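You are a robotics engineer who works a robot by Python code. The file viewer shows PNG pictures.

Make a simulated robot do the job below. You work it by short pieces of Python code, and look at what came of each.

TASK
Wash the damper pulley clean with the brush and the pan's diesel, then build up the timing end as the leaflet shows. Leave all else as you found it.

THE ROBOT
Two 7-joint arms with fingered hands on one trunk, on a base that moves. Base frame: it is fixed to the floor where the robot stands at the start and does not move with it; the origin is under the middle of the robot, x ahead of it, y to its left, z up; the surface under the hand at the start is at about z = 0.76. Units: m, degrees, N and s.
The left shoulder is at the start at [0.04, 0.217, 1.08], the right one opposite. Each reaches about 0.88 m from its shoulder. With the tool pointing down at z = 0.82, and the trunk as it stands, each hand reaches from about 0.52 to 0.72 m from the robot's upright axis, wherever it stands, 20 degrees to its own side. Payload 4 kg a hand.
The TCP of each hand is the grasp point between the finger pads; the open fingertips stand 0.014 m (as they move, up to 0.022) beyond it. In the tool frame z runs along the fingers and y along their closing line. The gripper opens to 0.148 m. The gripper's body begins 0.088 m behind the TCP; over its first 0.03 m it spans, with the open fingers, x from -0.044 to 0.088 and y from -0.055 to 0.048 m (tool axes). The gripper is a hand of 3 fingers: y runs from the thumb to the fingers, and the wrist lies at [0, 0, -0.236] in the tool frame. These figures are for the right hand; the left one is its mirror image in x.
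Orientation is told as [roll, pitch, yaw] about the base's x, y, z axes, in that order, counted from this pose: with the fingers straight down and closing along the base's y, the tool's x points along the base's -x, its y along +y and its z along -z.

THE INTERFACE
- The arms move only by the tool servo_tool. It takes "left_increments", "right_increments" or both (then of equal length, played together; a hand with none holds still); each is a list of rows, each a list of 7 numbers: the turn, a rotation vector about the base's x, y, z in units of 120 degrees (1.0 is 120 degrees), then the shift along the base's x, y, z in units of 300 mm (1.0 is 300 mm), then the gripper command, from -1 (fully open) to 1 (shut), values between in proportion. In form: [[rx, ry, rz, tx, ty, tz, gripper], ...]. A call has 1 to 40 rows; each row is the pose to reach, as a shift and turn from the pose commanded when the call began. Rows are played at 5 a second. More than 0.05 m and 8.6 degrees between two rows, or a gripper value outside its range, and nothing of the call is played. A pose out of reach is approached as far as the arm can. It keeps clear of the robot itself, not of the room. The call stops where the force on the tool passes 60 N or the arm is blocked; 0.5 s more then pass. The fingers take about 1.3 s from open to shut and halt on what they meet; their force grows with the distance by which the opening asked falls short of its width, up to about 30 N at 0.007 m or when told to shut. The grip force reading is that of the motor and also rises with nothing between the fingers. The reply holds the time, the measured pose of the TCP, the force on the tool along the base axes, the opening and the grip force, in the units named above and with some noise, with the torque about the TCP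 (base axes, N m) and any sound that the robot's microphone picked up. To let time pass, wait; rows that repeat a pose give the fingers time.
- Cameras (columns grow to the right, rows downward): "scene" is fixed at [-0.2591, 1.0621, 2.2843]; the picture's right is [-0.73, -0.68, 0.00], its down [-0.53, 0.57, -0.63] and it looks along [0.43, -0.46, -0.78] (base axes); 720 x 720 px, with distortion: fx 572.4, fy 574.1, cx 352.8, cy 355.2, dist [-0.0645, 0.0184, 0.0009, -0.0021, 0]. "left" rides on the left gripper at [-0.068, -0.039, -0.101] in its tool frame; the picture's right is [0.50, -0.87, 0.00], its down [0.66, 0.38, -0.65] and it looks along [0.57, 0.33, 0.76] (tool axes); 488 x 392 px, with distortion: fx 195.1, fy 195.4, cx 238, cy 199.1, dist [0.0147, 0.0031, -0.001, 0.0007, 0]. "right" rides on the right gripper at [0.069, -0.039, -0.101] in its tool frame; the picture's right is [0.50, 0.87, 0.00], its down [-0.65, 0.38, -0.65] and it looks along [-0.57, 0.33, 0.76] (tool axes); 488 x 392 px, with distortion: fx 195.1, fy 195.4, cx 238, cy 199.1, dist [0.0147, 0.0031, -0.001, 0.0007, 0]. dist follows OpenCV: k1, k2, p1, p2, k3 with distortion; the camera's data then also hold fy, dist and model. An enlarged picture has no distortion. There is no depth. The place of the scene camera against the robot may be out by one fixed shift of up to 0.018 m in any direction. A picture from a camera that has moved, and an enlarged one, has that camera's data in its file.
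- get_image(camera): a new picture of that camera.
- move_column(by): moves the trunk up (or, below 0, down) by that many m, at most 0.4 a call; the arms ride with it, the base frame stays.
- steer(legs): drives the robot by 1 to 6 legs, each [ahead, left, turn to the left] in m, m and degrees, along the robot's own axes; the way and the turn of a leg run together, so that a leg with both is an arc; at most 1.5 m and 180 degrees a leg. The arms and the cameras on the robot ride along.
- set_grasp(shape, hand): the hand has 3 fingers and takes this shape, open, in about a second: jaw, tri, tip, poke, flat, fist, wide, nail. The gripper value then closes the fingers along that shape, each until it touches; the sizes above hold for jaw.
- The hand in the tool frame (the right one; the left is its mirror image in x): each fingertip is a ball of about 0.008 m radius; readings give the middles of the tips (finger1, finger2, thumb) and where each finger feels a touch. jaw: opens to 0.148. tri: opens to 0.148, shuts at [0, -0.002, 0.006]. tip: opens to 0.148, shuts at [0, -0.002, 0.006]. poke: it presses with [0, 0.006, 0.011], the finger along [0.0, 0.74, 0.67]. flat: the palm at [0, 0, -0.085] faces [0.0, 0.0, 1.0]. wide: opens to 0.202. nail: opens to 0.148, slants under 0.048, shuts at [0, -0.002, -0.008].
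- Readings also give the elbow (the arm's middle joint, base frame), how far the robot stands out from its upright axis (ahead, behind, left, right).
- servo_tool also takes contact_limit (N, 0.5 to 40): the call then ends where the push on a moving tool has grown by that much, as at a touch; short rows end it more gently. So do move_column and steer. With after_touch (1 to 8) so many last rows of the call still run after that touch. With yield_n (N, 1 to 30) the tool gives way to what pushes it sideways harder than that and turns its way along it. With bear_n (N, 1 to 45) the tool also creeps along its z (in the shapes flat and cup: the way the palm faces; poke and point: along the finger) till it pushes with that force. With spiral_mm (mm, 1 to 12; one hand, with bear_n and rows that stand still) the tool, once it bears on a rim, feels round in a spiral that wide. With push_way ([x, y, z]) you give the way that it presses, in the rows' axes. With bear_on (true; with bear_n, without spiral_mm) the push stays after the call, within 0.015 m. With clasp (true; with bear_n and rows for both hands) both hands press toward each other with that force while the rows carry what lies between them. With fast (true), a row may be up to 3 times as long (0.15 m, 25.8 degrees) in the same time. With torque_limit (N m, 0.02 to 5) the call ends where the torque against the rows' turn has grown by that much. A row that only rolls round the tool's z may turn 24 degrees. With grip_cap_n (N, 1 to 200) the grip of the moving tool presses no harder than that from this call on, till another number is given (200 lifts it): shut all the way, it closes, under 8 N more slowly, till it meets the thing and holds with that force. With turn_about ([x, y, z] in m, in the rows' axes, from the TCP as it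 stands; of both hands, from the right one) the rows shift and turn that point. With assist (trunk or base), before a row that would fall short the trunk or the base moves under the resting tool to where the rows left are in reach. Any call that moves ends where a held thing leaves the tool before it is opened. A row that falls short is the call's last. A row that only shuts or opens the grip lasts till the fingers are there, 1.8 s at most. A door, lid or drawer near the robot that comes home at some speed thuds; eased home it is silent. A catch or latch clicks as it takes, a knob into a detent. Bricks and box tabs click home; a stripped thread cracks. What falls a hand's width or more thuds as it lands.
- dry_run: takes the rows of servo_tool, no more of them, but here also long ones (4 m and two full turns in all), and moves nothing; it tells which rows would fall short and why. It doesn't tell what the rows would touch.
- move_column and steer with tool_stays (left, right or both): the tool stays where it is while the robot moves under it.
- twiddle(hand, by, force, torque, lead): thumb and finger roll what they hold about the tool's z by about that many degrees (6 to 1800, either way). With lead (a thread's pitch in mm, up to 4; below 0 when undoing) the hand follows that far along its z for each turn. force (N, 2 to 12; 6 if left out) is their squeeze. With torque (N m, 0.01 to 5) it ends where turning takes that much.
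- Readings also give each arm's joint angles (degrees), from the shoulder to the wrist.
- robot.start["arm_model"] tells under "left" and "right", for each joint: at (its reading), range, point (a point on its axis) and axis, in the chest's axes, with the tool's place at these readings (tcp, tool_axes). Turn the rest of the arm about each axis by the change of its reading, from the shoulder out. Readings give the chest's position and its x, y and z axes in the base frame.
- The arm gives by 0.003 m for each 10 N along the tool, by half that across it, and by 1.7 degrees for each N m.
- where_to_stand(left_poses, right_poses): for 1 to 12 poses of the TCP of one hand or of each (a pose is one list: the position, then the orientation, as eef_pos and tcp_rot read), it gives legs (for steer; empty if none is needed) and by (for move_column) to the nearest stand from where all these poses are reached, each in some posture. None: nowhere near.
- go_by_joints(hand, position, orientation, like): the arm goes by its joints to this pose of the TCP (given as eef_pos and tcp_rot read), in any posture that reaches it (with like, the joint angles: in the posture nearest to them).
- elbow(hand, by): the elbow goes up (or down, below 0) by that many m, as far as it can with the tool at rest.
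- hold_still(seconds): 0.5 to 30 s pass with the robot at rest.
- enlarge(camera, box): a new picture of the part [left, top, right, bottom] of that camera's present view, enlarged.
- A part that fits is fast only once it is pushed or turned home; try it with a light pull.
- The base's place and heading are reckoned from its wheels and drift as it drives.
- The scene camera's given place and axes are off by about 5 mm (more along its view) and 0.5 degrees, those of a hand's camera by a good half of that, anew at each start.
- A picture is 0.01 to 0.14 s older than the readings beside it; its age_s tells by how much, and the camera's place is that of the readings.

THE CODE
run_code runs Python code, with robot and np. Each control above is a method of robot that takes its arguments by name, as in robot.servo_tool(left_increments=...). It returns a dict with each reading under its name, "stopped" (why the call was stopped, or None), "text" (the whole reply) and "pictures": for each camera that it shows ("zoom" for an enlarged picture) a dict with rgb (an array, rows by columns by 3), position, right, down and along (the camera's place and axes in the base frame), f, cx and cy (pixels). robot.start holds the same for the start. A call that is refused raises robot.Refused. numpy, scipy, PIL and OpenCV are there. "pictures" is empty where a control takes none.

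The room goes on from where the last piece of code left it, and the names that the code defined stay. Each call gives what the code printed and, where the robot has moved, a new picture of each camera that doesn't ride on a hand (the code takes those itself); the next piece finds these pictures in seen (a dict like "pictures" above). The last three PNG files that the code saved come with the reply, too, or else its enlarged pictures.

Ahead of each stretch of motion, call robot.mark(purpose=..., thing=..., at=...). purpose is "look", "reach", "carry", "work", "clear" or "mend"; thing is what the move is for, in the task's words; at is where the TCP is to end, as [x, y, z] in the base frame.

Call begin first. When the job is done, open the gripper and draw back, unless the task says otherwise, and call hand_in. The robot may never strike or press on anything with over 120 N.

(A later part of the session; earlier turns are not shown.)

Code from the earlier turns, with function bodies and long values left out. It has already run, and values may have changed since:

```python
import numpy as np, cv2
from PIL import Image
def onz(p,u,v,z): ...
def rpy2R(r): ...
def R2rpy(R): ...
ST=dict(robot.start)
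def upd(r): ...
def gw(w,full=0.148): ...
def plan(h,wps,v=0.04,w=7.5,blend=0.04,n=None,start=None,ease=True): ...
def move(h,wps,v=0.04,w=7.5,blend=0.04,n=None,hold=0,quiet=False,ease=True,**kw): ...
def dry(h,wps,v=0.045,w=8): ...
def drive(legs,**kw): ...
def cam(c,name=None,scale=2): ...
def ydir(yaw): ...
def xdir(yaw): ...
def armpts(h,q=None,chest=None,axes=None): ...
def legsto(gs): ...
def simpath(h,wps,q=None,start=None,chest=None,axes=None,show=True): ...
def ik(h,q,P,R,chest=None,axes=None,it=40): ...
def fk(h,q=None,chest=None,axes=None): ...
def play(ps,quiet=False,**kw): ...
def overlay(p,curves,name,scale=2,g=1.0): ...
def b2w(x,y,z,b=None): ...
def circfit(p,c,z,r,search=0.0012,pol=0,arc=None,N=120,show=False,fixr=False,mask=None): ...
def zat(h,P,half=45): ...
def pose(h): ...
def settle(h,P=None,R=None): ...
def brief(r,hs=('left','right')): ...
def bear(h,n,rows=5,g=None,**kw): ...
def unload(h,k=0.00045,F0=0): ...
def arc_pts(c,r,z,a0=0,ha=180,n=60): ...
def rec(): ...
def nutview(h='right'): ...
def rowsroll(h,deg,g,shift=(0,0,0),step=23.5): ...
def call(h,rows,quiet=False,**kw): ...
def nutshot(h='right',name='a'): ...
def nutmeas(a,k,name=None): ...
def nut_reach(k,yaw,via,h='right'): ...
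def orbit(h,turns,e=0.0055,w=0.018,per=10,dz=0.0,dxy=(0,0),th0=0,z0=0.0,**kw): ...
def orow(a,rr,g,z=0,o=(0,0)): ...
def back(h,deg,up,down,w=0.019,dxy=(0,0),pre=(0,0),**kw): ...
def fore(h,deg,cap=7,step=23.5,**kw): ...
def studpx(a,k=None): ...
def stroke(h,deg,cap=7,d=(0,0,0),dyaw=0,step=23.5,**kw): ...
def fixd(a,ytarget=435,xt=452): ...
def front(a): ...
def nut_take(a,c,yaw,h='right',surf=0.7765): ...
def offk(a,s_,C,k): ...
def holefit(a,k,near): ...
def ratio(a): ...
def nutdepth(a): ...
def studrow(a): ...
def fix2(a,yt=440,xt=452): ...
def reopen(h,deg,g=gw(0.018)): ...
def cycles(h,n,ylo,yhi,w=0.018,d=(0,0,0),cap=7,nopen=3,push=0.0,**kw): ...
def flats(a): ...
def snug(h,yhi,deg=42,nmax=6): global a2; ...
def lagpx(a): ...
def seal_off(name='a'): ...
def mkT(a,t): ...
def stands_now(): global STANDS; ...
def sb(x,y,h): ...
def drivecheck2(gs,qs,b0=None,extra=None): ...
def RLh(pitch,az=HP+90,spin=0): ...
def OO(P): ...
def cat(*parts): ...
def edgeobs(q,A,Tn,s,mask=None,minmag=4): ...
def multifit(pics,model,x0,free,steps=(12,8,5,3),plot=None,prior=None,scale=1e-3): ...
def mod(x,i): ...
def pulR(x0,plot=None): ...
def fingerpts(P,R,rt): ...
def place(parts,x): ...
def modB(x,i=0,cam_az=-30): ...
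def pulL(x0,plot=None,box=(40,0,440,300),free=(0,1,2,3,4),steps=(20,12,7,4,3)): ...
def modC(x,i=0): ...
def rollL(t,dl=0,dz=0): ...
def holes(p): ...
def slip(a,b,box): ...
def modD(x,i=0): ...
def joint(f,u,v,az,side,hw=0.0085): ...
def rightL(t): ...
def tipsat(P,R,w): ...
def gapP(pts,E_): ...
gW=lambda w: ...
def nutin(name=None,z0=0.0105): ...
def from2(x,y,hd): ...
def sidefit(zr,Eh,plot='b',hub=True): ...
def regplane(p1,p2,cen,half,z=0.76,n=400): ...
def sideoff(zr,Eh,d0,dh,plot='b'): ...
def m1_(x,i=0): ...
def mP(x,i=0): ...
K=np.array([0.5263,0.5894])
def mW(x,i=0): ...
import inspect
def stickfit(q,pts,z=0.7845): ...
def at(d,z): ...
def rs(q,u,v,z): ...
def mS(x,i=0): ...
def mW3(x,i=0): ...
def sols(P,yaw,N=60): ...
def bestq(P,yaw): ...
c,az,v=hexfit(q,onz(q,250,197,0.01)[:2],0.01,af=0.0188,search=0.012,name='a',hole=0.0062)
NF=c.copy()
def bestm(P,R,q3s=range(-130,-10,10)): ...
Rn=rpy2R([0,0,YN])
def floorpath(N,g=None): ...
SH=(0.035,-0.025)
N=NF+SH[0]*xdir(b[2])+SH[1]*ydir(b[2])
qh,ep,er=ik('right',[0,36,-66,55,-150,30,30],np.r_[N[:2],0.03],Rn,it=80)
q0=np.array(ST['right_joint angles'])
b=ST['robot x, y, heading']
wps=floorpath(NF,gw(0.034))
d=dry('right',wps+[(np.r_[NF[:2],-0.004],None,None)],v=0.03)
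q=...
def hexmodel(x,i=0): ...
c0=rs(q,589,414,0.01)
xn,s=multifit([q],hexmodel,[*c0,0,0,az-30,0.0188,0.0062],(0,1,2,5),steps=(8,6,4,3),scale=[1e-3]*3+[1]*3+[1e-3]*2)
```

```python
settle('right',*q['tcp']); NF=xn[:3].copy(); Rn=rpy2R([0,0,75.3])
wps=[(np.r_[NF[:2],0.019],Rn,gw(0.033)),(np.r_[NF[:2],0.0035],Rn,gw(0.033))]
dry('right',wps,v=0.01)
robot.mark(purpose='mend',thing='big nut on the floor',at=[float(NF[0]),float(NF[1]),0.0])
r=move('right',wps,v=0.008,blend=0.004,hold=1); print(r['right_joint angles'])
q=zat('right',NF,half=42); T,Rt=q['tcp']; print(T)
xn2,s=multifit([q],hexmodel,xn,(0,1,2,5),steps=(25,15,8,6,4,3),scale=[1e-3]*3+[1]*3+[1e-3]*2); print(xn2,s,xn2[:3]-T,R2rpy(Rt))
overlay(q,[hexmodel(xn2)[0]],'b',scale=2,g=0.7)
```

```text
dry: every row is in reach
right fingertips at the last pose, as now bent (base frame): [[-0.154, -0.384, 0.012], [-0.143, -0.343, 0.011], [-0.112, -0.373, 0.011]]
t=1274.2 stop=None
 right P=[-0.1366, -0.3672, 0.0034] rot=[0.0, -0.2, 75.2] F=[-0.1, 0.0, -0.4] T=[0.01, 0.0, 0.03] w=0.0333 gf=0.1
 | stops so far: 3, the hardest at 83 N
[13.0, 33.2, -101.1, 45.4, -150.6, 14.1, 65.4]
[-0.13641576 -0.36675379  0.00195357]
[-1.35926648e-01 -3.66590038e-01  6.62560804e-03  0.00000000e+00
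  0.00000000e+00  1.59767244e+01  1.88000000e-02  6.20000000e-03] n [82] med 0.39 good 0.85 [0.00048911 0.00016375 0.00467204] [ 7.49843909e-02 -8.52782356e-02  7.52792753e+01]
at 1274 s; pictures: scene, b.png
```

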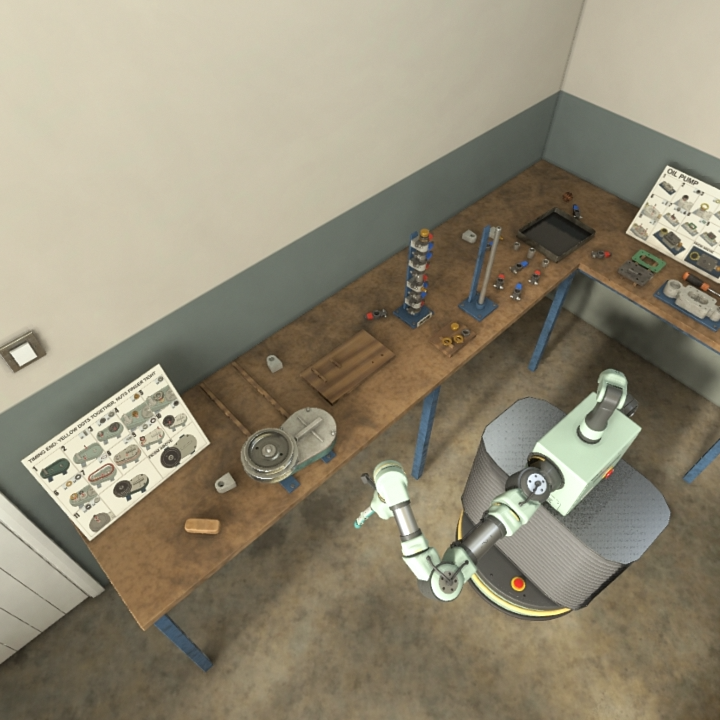

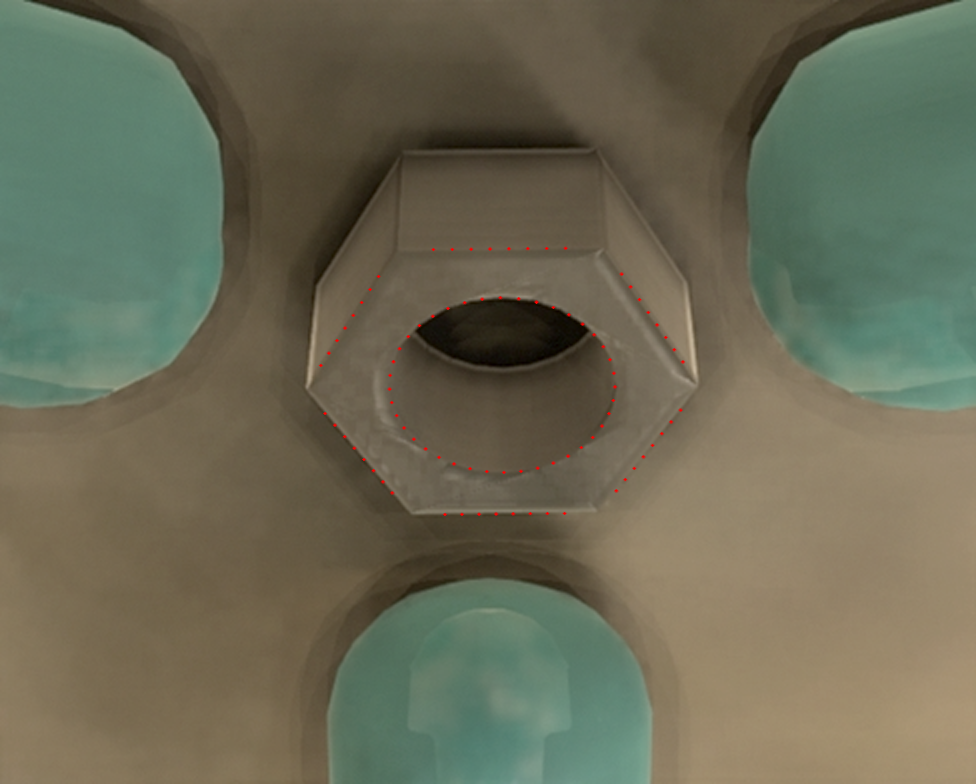

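```python
settle('right',*q['tcp']); P,R=pose('right')
r=play({'right':[(P+[0.0003,0,-0.003],R,gw(0.029))]*2},quiet=True)
r=bear('right',4,rows=5); print(r.get('right_touch'))
if sum(t is not None for t in (r.get('right_touch') or []))<2: r=bear('right',4,rows=3)
q=zat('right',NF,half=42); T,Rt=q['tcp']
xn3,s=multifit([q],hexmodel,xn2,(0,1,2,5),steps=(25,15,8,6,4,3),scale=[1e-3]*3+[1]*3+[1e-3]*2); print(s,xn3[:3]-T,xn3[5])
overlay(q,[hexmodel(xn3)[0]],'b',scale=2,g=0.7)
```

```text
t=1276.8 stop=None
 right P=[-0.1354, -0.3662, -0.0008] rot=[0.0, -0.3, 75.3] F=[-0.7, 1.0, 7.1] T=[0.01, 0.01, 0.01] w=0.0292 gf=0.0
 | right_mean force: [-0.45, 0.29, 4.26]
 | right_touch: [[0.0173, 0.0092, -0.0004], [-0.0158, 0.009, 0.0004], [-0.0003, -0.0225, -0.0005]]
 | stops so far: 3, the hardest at 83 N
[[0.0173, 0.0092, -0.0004], [-0.0158, 0.009, 0.0004], [-0.0003, -0.0225, -0.0005]]
n [77] med 0.43 good 0.83 [-0.0003392   0.00046917  0.00822525] 16.26193591752772
at 1277 s; pictures: scene, b.png
```

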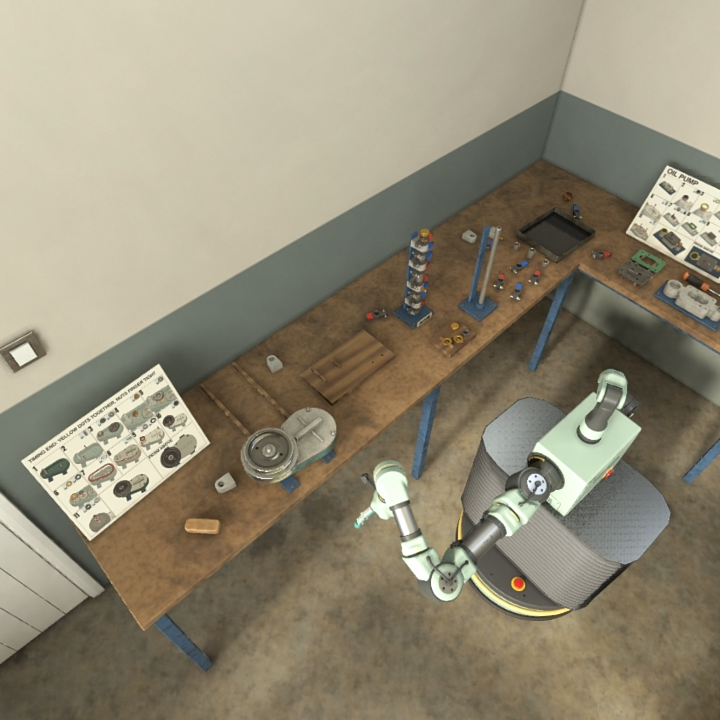

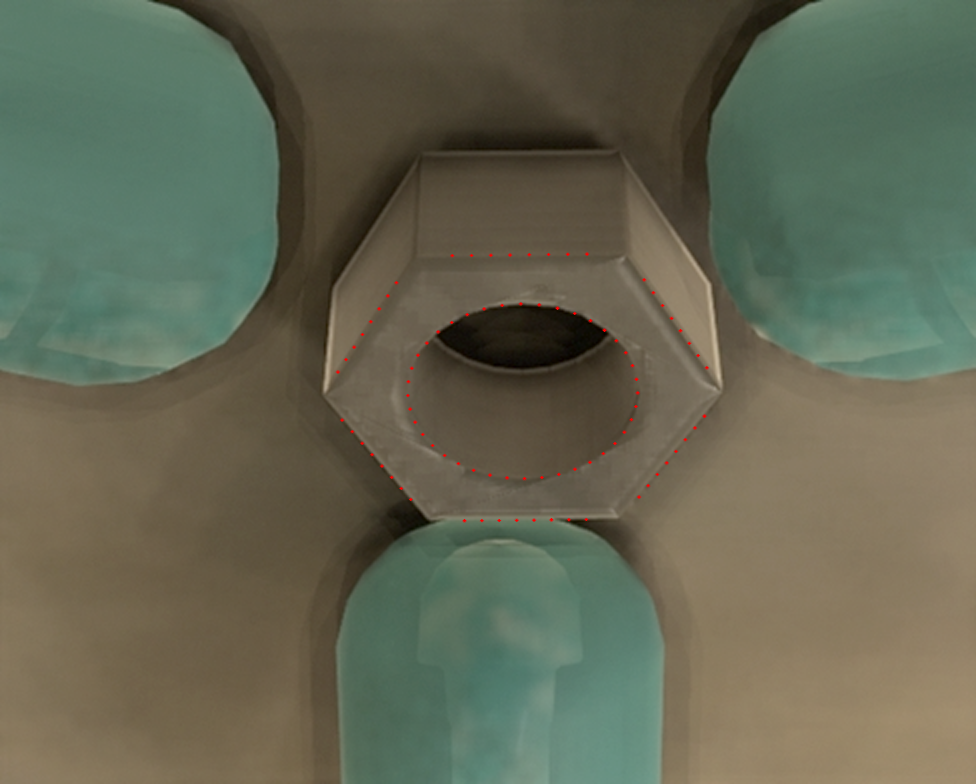

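```python
r=bear('right',3,rows=3,g=1.0,grip_cap_n=5); print(r['right_fingertips'])
unload('right'); P,R=pose('right'); X,Y=xdir(b[2]),ydir(b[2])
robot.mark(purpose='carry',thing='big nut',at=[float(v) for v in P+0.14*X-0.09*Y+[0,0,0.6]])
r=play({'right':[(P+[0,0,0.006],R,1.0),(P+[0,0,0.014],R,1.0),(P+0.004*X-0.004*Y+[0,0,0.022],R,1.0)]}); print(r['right_fingertips'])
a1,x1=nutin('b')
```

```text
t=1278.1 stop=None
 right P=[-0.1352, -0.366, -0.0011] rot=[0.0, -0.2, 75.2] F=[-0.5, 0.0, 0.6] T=[-0.02, 0.01, 0.01] w=0.0171 gf=5.2
 | right_mean force: [-0.31, 0.41, 3.17]
 | right_touch: [[0.0084, 0.0052, -0.0085], [-0.0072, 0.0039, -0.0079], [0.0006, -0.0106, -0.0086]]
 | stops so far: 3, the hardest at 83 N
[[0.0139, 0.0078, -0.0093], [-0.0137, 0.0071, -0.0088], [0.0, -0.0162, -0.0089]]
t=1279.2 stop=None
 right P=[-0.1326, -0.3728, 0.0221] rot=[0.0, -0.2, 75.2] F=[-0.2, 0.5, 0.6] T=[0.01, -0.01, 0.01] w=0.0165 gf=5.2
 | right_touch: [[0.0077, 0.0058, -0.0086], [-0.0075, 0.0044, -0.0091], [0.0003, -0.01, -0.009]]
 | stops so far: 3, the hardest at 83 N
[[0.0139, 0.0078, -0.0093], [-0.0137, 0.0071, -0.0088], [0.0, -0.0162, -0.0089]]
nut top in hand [-0.001 -0.001  0.012] [-0.5  0.1  0.3] n [54] med 0.51 good 0.77
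at 1279 s; pictures: scene, b.png
```

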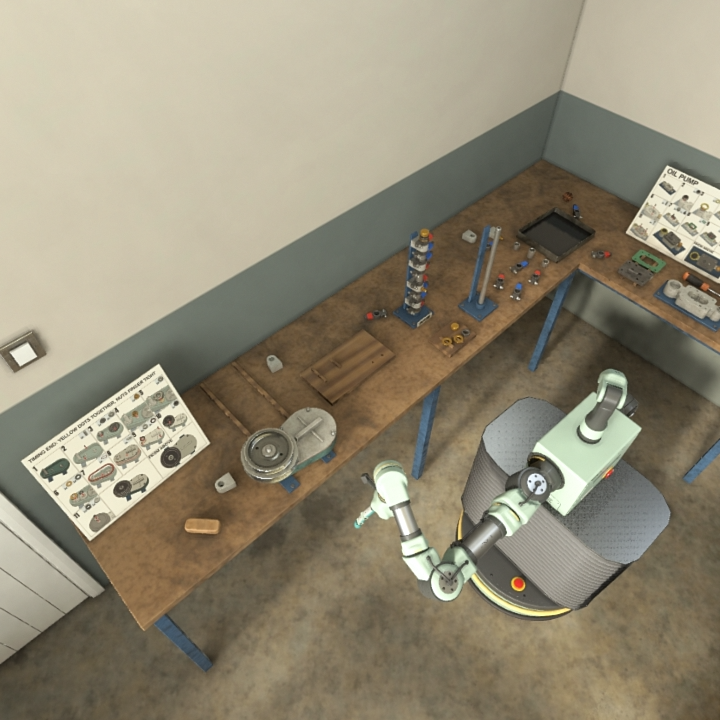

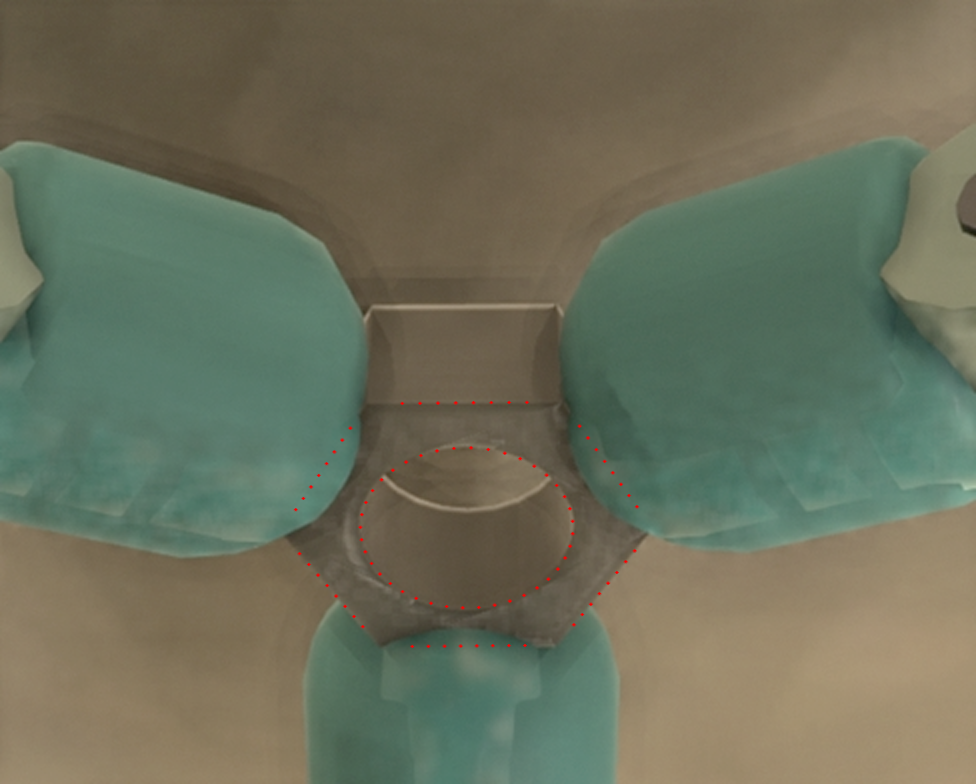

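```python
robot.mark(purpose='carry',thing='big nut',at=[float(K[0]),float(K[1]),0.93])
r=upd(robot.move_column(by=0.32)); brief(r,('right',)); print(r['chest position'])
a2,x2=nutin('b')
d=cv2.absdiff(np.asarray(a1['rgb']),np.asarray(a2['rgb'])); 
```

```text
t=1283.5 stop=None
 right P=[-0.1318, -0.3715, 0.3394] rot=[0.0, -0.2, 75.2] F=[-0.3, -0.1, 0.3] T=[0.0, 0.01, -0.02] w=0.0165 gf=5.0
 | right_touch: [[0.0073, 0.0056, -0.0089], [-0.0077, 0.0041, -0.0088], [-0.0001, -0.01, -0.0087]]
 | stops so far: 3, the hardest at 83 N
[-0.185, 0.0188, 1.1484]
nut top in hand [-0.0019 -0.0016  0.0133] [-0.4  0.7  1.4] n [58] med 0.54 good 0.77
at 1284 s; pictures: scene, b.png
```

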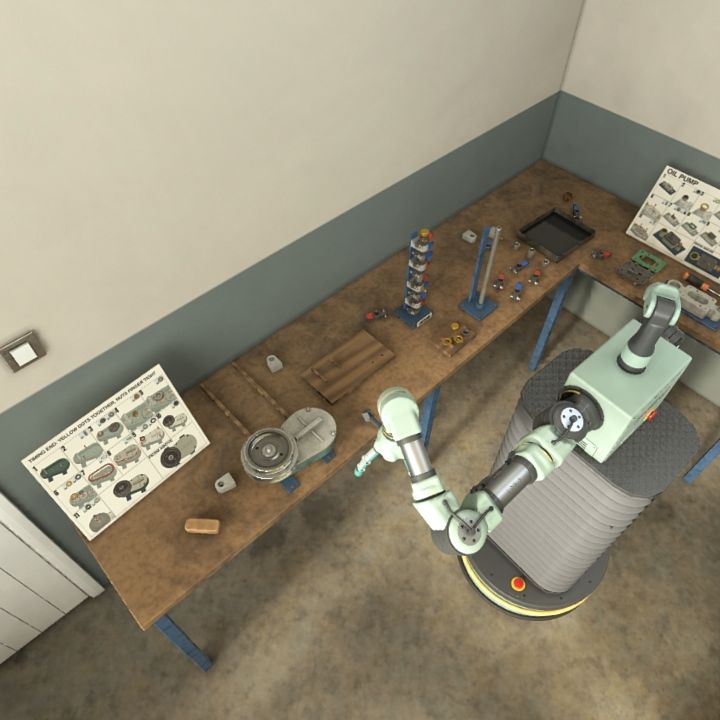

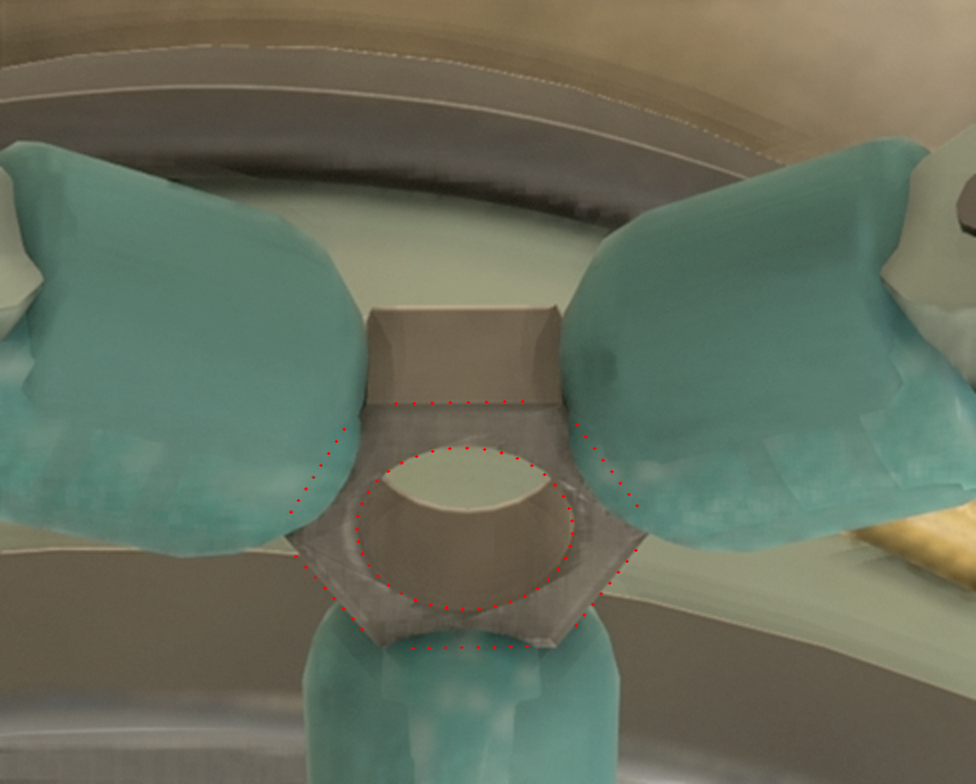

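```python
b=ST['robot x, y, heading']; B=np.array([0.05,0.49,-3.0])
kb=np.array([(np.r_[K,0]-[B[0],B[1],0])@xdir(B[2]),(np.r_[K,0]-[B[0],B[1],0])@ydir(B[2])]); print(kb)
y0=75.2
wps=[(b2w(0.21,-0.43,0.43),[0,0,y0+15],1.0),(b2w(0.30,-0.45,0.66),[0,0,y0+60],1.0),(b2w(0.38,-0.32,0.90),[0,0,y0+110],1.0),(b2w(0.46,-0.10,0.985),[0,0,y0+155],1.0),(b2w(kb[0],kb[1],0.985),[0,0,y0+195],1.0)]
d=dry('right',wps,v=0.04); qR=simpath('right',wps)
q=np.array(ST['right_joint angles'],float)
for P_,R_,g_ in plan('right',wps,v=0.04)[::3]:
    q,ep,er=ik('right',q,P_,R_); pts=armpts('right',q); print(P_.round(2),q.round(0),'edge gap',round(min((0.31+0.15*P[1])-P[0]-r_ if P[2]-r_<0.80 else 9 for P,r_ in pts),2))
legs=drivecheck2([B],{'right':qR,'left':ST['left_joint angles']})
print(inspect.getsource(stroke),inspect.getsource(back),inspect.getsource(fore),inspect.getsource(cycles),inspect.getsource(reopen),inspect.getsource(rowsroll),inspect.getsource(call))
```

```text
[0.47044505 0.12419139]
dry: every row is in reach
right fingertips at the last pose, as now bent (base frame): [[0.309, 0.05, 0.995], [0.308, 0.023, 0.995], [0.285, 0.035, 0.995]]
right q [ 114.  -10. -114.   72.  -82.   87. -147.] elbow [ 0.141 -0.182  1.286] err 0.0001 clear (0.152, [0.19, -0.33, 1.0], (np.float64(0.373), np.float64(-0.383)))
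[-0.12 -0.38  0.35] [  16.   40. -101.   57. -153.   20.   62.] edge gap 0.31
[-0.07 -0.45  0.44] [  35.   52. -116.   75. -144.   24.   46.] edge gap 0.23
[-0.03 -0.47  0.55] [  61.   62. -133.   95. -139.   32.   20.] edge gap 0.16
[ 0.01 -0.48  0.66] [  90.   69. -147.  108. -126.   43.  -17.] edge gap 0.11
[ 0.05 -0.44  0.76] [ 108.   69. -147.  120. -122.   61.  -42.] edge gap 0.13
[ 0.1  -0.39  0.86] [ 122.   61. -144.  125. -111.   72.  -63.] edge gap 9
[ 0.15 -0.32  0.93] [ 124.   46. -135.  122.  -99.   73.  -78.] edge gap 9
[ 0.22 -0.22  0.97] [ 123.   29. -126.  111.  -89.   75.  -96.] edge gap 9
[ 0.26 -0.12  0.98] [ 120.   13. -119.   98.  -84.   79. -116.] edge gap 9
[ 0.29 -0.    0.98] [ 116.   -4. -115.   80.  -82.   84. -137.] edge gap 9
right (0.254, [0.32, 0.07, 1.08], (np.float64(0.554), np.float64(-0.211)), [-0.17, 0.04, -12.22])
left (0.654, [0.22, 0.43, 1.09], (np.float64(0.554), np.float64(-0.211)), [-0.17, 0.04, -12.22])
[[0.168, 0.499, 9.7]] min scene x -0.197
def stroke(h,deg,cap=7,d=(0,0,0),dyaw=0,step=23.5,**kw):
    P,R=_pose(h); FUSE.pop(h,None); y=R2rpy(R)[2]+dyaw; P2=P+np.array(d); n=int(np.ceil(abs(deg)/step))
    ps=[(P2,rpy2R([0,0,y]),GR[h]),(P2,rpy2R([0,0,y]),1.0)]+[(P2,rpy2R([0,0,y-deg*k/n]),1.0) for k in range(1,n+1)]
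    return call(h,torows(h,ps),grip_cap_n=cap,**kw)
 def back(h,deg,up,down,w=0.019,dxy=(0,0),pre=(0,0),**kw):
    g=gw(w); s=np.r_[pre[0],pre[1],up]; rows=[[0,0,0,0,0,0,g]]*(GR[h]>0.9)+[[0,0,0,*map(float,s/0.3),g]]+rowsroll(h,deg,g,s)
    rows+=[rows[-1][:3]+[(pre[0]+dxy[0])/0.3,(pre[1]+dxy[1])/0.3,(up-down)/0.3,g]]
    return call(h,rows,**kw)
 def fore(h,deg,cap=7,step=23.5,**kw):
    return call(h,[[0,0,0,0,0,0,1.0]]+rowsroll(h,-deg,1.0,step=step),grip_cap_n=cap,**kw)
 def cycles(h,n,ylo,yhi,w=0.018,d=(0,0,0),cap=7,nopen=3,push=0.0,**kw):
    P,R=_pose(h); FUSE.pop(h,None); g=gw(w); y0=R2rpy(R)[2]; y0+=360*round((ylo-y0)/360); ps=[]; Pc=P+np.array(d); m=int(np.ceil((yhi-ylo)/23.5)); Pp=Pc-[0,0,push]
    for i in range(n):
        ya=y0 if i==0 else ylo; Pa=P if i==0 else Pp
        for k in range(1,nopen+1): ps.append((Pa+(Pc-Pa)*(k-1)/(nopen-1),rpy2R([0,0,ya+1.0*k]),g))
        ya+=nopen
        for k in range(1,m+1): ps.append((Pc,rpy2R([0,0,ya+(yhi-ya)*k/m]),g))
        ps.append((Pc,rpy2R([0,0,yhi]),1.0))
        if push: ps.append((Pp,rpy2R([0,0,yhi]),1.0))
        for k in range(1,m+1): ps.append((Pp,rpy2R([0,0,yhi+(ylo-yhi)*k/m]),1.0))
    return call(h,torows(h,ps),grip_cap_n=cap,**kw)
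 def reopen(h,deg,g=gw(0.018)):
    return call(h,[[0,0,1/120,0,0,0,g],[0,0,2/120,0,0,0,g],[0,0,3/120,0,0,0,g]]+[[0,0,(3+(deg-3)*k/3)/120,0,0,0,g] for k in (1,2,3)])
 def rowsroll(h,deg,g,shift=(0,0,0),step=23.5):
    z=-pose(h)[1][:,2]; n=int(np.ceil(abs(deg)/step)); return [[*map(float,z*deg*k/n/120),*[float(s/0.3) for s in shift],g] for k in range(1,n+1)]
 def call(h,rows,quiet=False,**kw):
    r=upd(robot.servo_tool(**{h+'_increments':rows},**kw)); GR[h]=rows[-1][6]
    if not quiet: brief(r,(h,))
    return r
at 1284 s; pictures: scene
```

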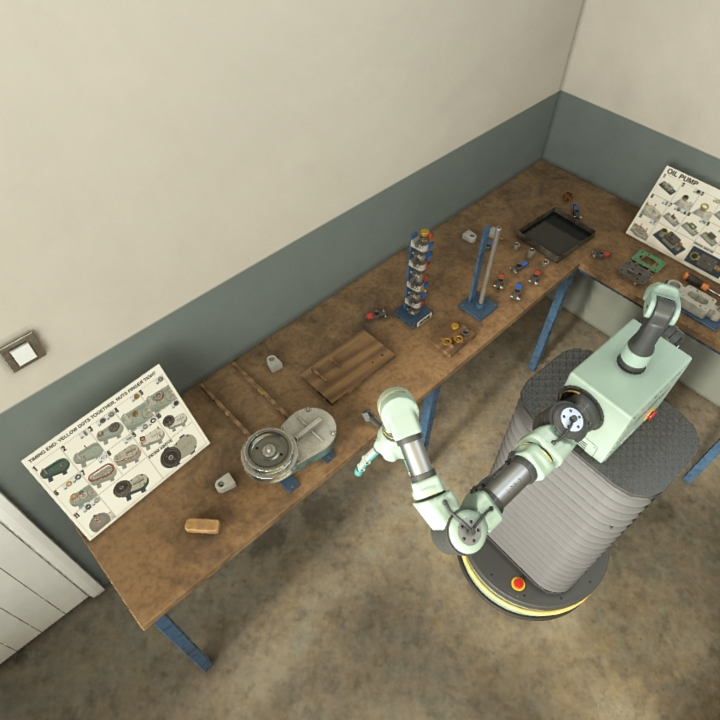

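```python
r=move('right',wps,v=0.04,blend=0.06); print(r['right_joint angles'],r['right_elbow'])
if not r['stopped'] and r['right_gripper_width']>0.012:
    a3,x3=nutin('a')
    r=drive(legsto([B]))
    p=cam('right'); overlay(p,[arc_pts(K,0.019,0.886,n=30)[0]],'b',scale=2)
```

```text
t=1291.5 stop=None
 right P=[0.2999, 0.0379, 0.987] rot=[0.1, 0.0, -89.9] F=[-0.1, 0.0, -0.4] T=[-0.04, 0.0, -0.01] w=0.0160 gf=5.0
 | right_touch: [[0.0093, 0.0047, -0.0089], [-0.0087, 0.0036, -0.0094], [0.0002, -0.0101, -0.0086]]
 | stops so far: 3, the hardest at 83 N
[108.6, -7.4, -103.3, 74.6, -97.2, 96.2, -144.2] [0.1559, -0.2023, 1.26]
nut top in hand [-0.001  -0.0013  0.0117] [ 0.5 -2.4 -1.1] n [50] med 0.44 good 0.79
t=1295.4 stop=None
 left P=[0.3531, 1.0164, 1.0446] rot=[0.1, 0.5, 28.9] F=[0.1, -0.7, 0.5] T=[-0.01, -0.01, 0.03] w=0.1483 gf=0.1
 right P=[0.5308, 0.5882, 0.9865] rot=[0.1, 0.0, -81.1] F=[0.7, -0.1, -0.3] T=[-0.01, 0.01, -0.02] w=0.0160 gf=4.9
 | right_touch: [[0.0084, 0.0044, -0.0084], [-0.0083, 0.0039, -0.0092], [0.0, -0.0101, -0.0084]]
 | stops so far: 3, the hardest at 83 N
 base [0.0523, 0.4925, -4.1] chest [0.0568, 0.4974, 1.1506] out [0.532, 0.276, 0.648, 0.276]
at 1295 s; pictures: scene, a.png, b.png
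```

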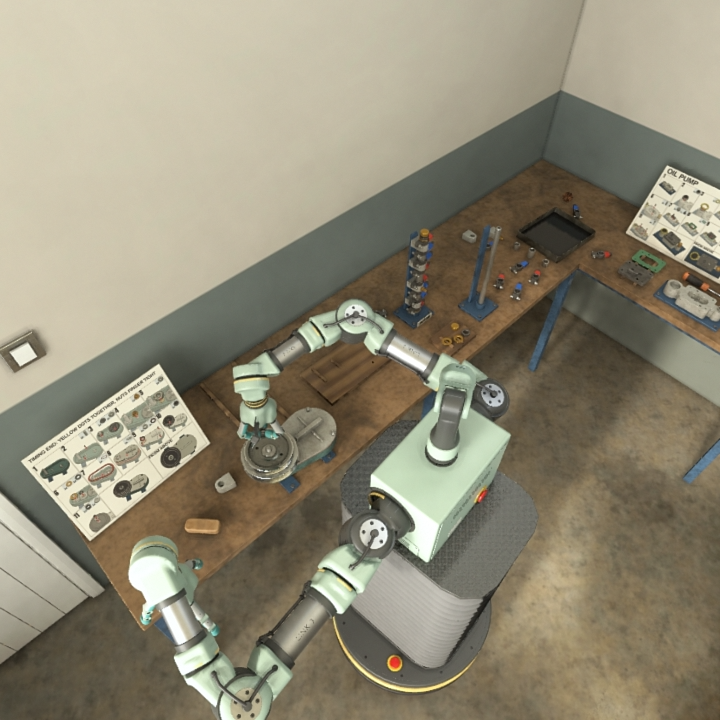

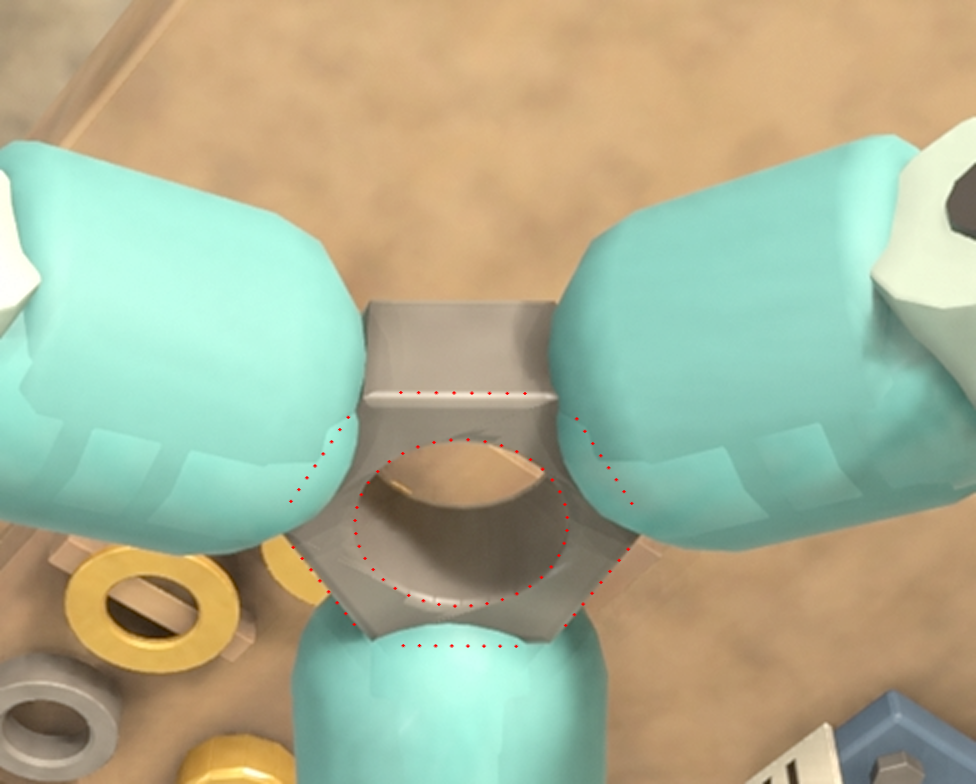

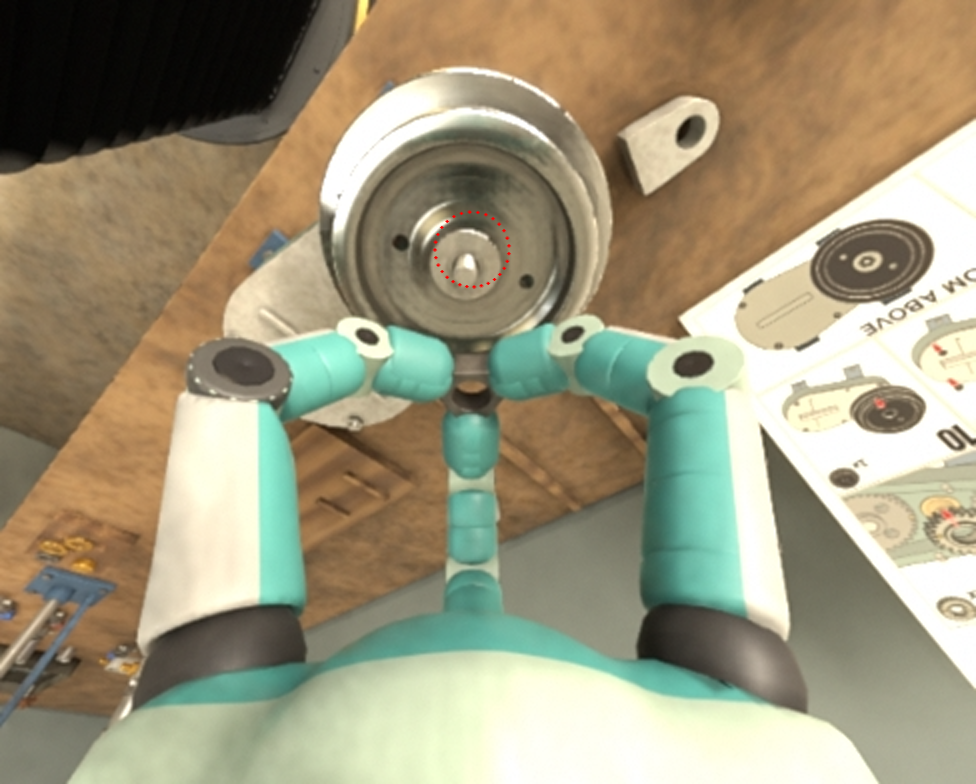

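```python
q=zat('right',np.r_[K[0]+0.002,K[1]-0.007,0.89],half=30); T,Rt=q['tcp']
Image.fromarray(cv2.resize(np.asarray(q['rgb']),None,fx=2,fy=2)).save('a.png')
cW=onz(p,465/2,263/2,0.886); print(cW)
for z in (0.882,0.886):
    print(circfit(q,onz(p,465/2,263/2,z),z,0.019,search=0.002))
print(T)
```

```text
[0.5277592  0.58248768 0.886     ]
(array([0.52995608, 0.57976555, 0.882     ]), np.float64(0.018877146740793264), 0.94)
(array([0.52900053, 0.58110858, 0.886     ]), np.float64(0.018506916423799515), 0.94)
[0.53086433 0.58731875 0.98580473]
at 1295 s; pictures: a.png
```

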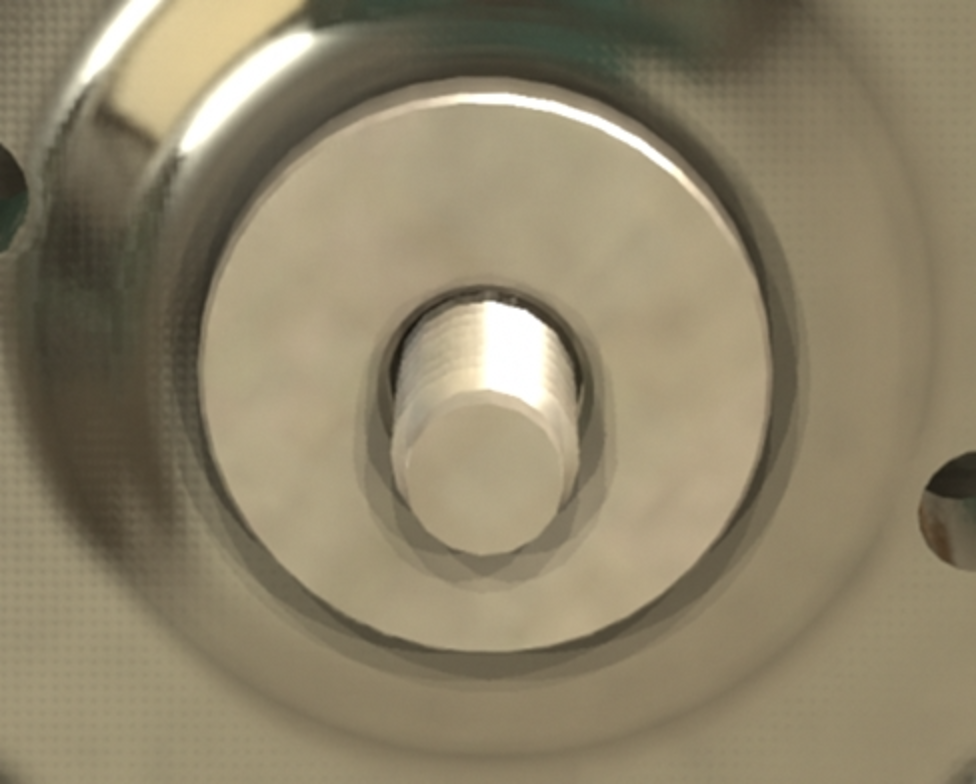

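```python
settle('right',*q['tcp']); K2=np.array([0.5296,0.5803]); Rk=rpy2R([0,0,-81.1])
robot.mark(purpose='carry',thing='big nut',at=[float(K2[0]),float(K2[1]),0.899])
r=move('right',[(np.r_[K2,0.95],Rk,1.0),(np.r_[K2,0.915],Rk,1.0)],v=0.02,blend=0.01,hold=1); print(r['right_joint angles'],r["right joints allow a turn about the tool's z of"])
q=zat('right',np.r_[K2,0.900],half=52); T,Rt=q['tcp']; print(T)
Image.fromarray(cv2.resize(np.asarray(q['rgb']),None,fx=2,fy=2,interpolation=cv2.INTER_CUBIC)).save('b.png')
```

```text
t=1297.0 stop=None
 right P=[0.5291, 0.5812, 0.9151] rot=[0.2, 0.1, -81.1] F=[0.4, -0.4, 0.0] T=[0.01, 0.03, -0.01] w=0.0155 gf=4.2
 | right_touch: [[0.0087, 0.0043, -0.0089], [-0.008, 0.0032, -0.0086], [0.0, -0.0098, -0.0086]]
 | stops so far: 3, the hardest at 83 N
[101.6, -6.8, -106.5, 77.9, -101.1, 89.4, -138.3] [340.0, -30.0]
[0.52839899 0.58202104 0.91430914]
at 1297 s; pictures: scene, b.png
```

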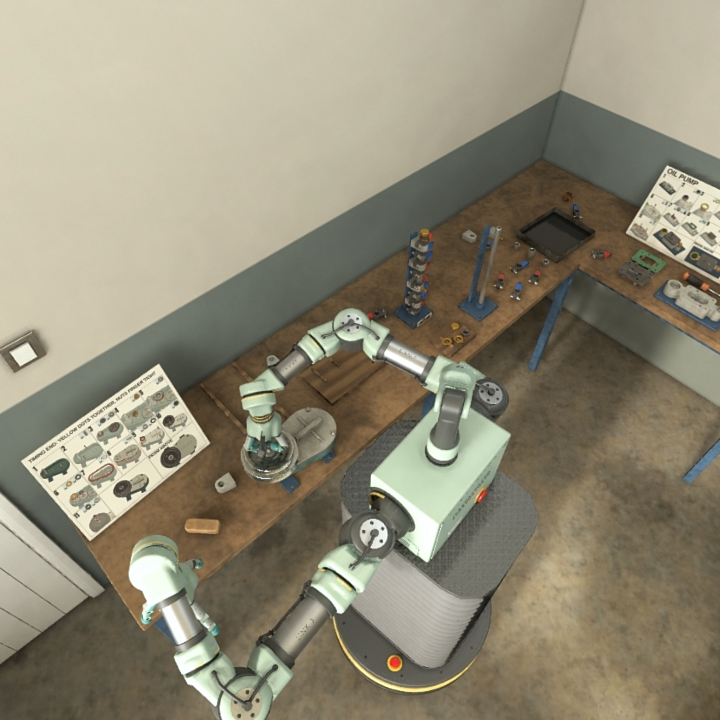

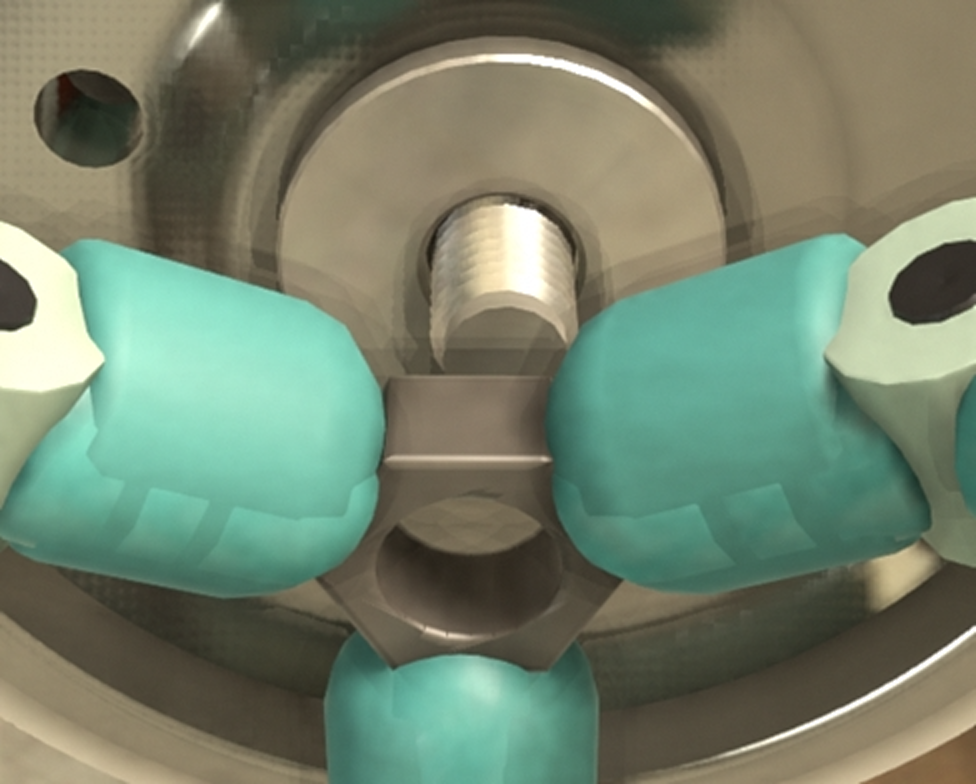

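```python
caz=-81.1-150
def mK(x,i=0): return cat(arc_pts(x[:2],0.0185,x[2]-0.0005,caz+75,22,n=200),arc_pts(x[:2],0.0185,x[2]-0.0005,caz-75,22,n=200),arc_pts(x[:2],0.0185,x[2]-0.003,caz,50,n=120),arc_pts(x[:2],0.00487,x[2]+0.0145,caz,70,n=60))
for z in (0.883,0.886):
    a_=rs(q,277,250,z); b_=rs(q,725,235,z); print(z,np.linalg.norm(a_-b_)/2)
    y,s=multifit([q],mK,rs(q,502,252,z),[0,1,2],steps=(8,5,3,2)); print(y,s)
for dz in (0.0095,0.0105,0.0115):
    zt=T[2]+dz; c,r_,g=circfit(q,rs(q,469,568,zt),zt,0.0062,search=0.0006); print(dz,c,r_,g,'tool',(Rt.T@(c-T)).round(4))
    fl=(rs(q,384,460,zt)+rs(q,552,460,zt)+rs(q,392,668,zt)+rs(q,548,671,zt))/4; print('   flats',fl, np.linalg.norm((rs(q,384,460,zt)+rs(q,552,460,zt)-rs(q,392,668,zt)-rs(q,548,671,zt))/2))
overlay(q,[mK(y)[0],arc_pts(c,r_,c[2],n=30)[0]],'b',scale=2)
```

```text
0.883 0.01852102940444748
[0.52965153 0.58204378 0.8833518 ] n [94] med 0.24 good 0.99
0.886 0.01810231736063936
[0.52967151 0.5820249  0.88329948] n [94] med 0.25 good 0.99
0.0095 [0.52708767 0.58118314 0.92380914] 0.00617332432036632 0.89 tool [-0.0006 -0.0014 -0.0095]
   flats [0.52711417 0.5812851  0.92380914] 0.018170393746294127
0.0105 [0.52655979 0.58186021 0.92480914] 0.006108506765701049 0.88 tool [ 0.0001 -0.0018 -0.0105]
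   flats [0.52658513 0.58195889 0.92480914] 0.017972654877599047
0.0115 [0.52603399 0.58253221 0.92580914] 0.006041645894316455 0.9 tool [ 0.0009 -0.0022 -0.0115]
   flats [0.52605609 0.58263268 0.92580914] 0.017774916008904035
at 1297 s; pictures: b.png
```

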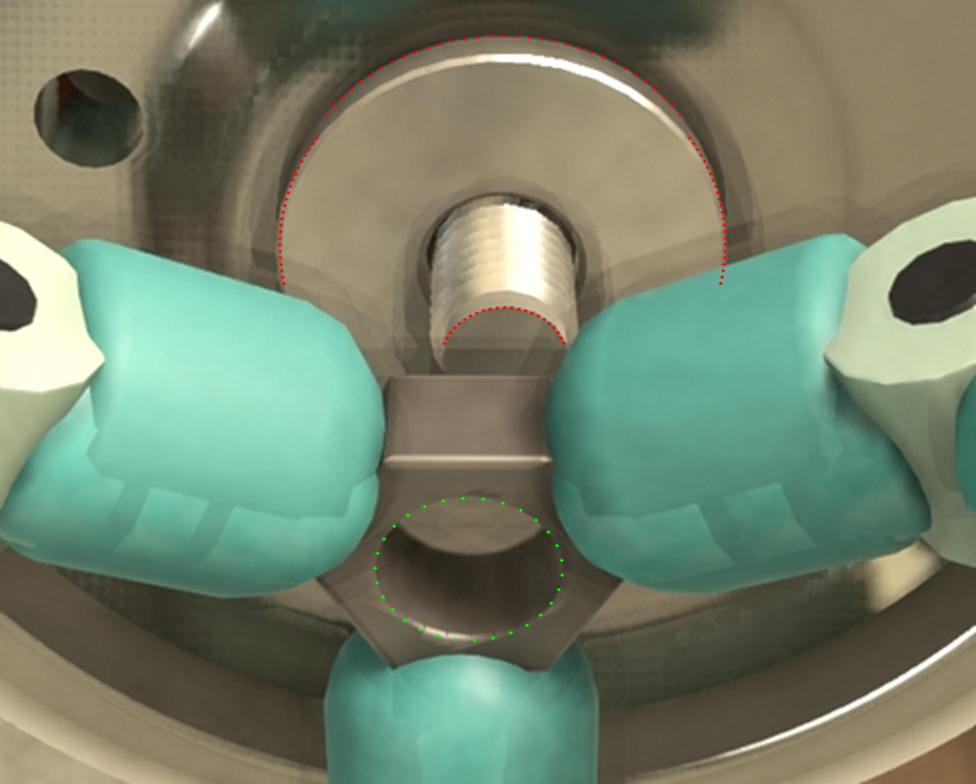

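```python
settle('right',*q['tcp']); P,R=pose('right')
tg=np.r_[P[0]+0.0029,P[1]+0.0004,0.9003]
r=move('right',[(tg,Rk,1.0)],v=0.006,hold=1)
q=zat('right',np.r_[tg[:2],0.896],half=52); T,Rt=q['tcp']; print(T)
def mK2(x,i=0): return cat(arc_pts(x[:2],0.0185,x[2]-0.003,caz,40,n=160),arc_pts(x[:2],0.0185,x[2]-0.0003,caz,40,n=160))
y0_=np.r_[tg[:2]+[-0.0015,0],0.8835]
overlay(q,[mK(y0_)[0]],'b',scale=2)
```

```text
t=1298.1 stop=None
 right P=[0.5317, 0.5807, 0.9015] rot=[0.0, 0.0, -81.1] F=[-0.2, 0.3, 0.3] T=[0.01, -0.02, 0.02] w=0.0155 gf=4.7
 | right_touch: [[0.0094, 0.0043, -0.0088], [-0.0077, 0.0035, -0.0075], [0.0001, -0.0095, -0.008]]
 | stops so far: 3, the hardest at 83 N
[0.53113548 0.5808054  0.90011248]
at 1298 s; pictures: scene, b.png
```

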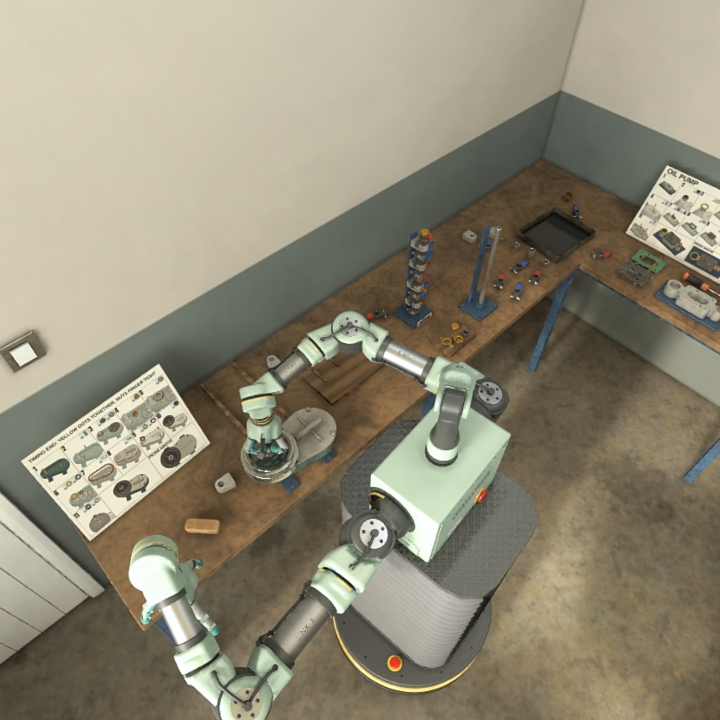

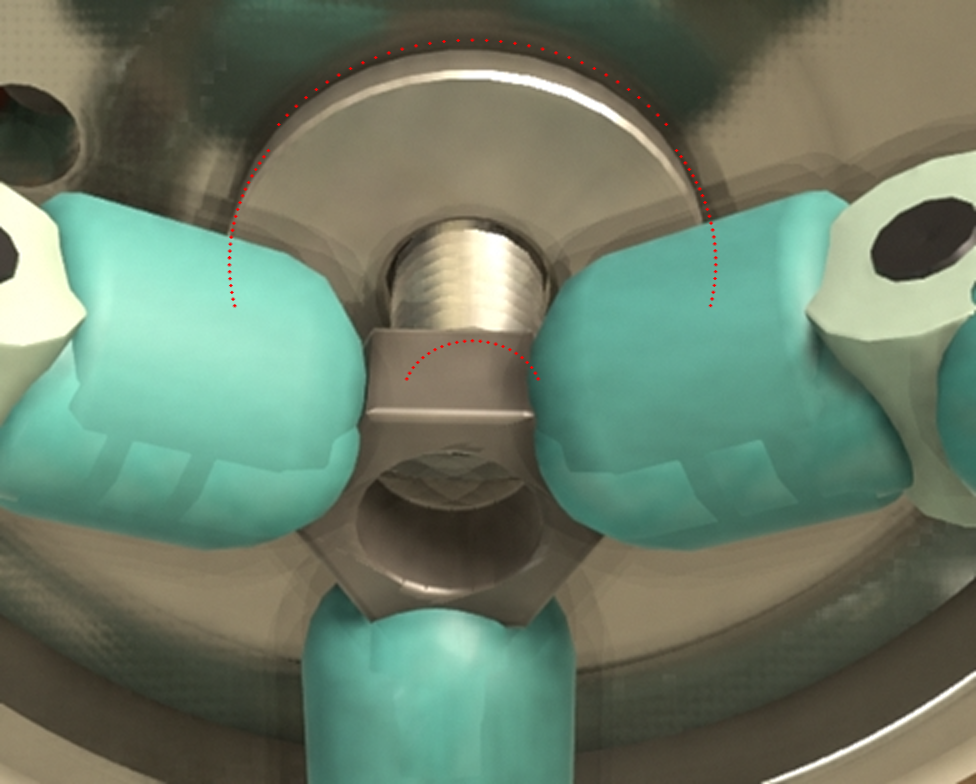

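```python
def mK3(x,i=0): return cat(arc_pts(x[:2],0.0185,x[2]-0.0005,caz+68,9,n=300),arc_pts(x[:2],0.0185,x[2]-0.0005,caz-66,9,n=300),arc_pts(x[:2],0.0185,x[2]-0.003,caz,50,n=120),arc_pts(x[:2],0.0072,x[2],caz,80,n=60))
for z in (0.882,0.885):
    y,s=multifit([q],mK3,rs(q,468,285,z),[0,1,2],steps=(8,5,3,2)); print(y,s)
for dz in (0.0095,0.0105):
    zt=T[2]+dz; c,r_,g=circfit(q,rs(q,450,522,zt),zt,0.0062,search=0.0006); print(dz,c,r_,g,'tool',(Rt.T@(c-T)).round(4),'offset',(y-c).round(4))
overlay(q,[mK3(y)[0],arc_pts(c,r_,c[2],n=30)[0],arc_pts(y[:2],0.00487,y[2]+0.0145,n=40)[0]],'b',scale=2)
```

```text
[0.52932105 0.58260102 0.88622036] n [71] med 0.48 good 0.87
[0.5293425  0.58258277 0.88617244] n [71] med 0.47 good 0.89
0.0095 [0.52979486 0.57999131 0.90961248] 0.006146360793335593 0.87 tool [-0.0006 -0.0015 -0.0095] offset [-0.0005  0.0026 -0.0234]
0.0105 [0.52927093 0.58066337 0.91061248] 0.006078902739894751 0.86 tool [ 0.0002 -0.0019 -0.0105] offset [ 0.0001  0.0019 -0.0244]
at 1298 s; pictures: b.png
```

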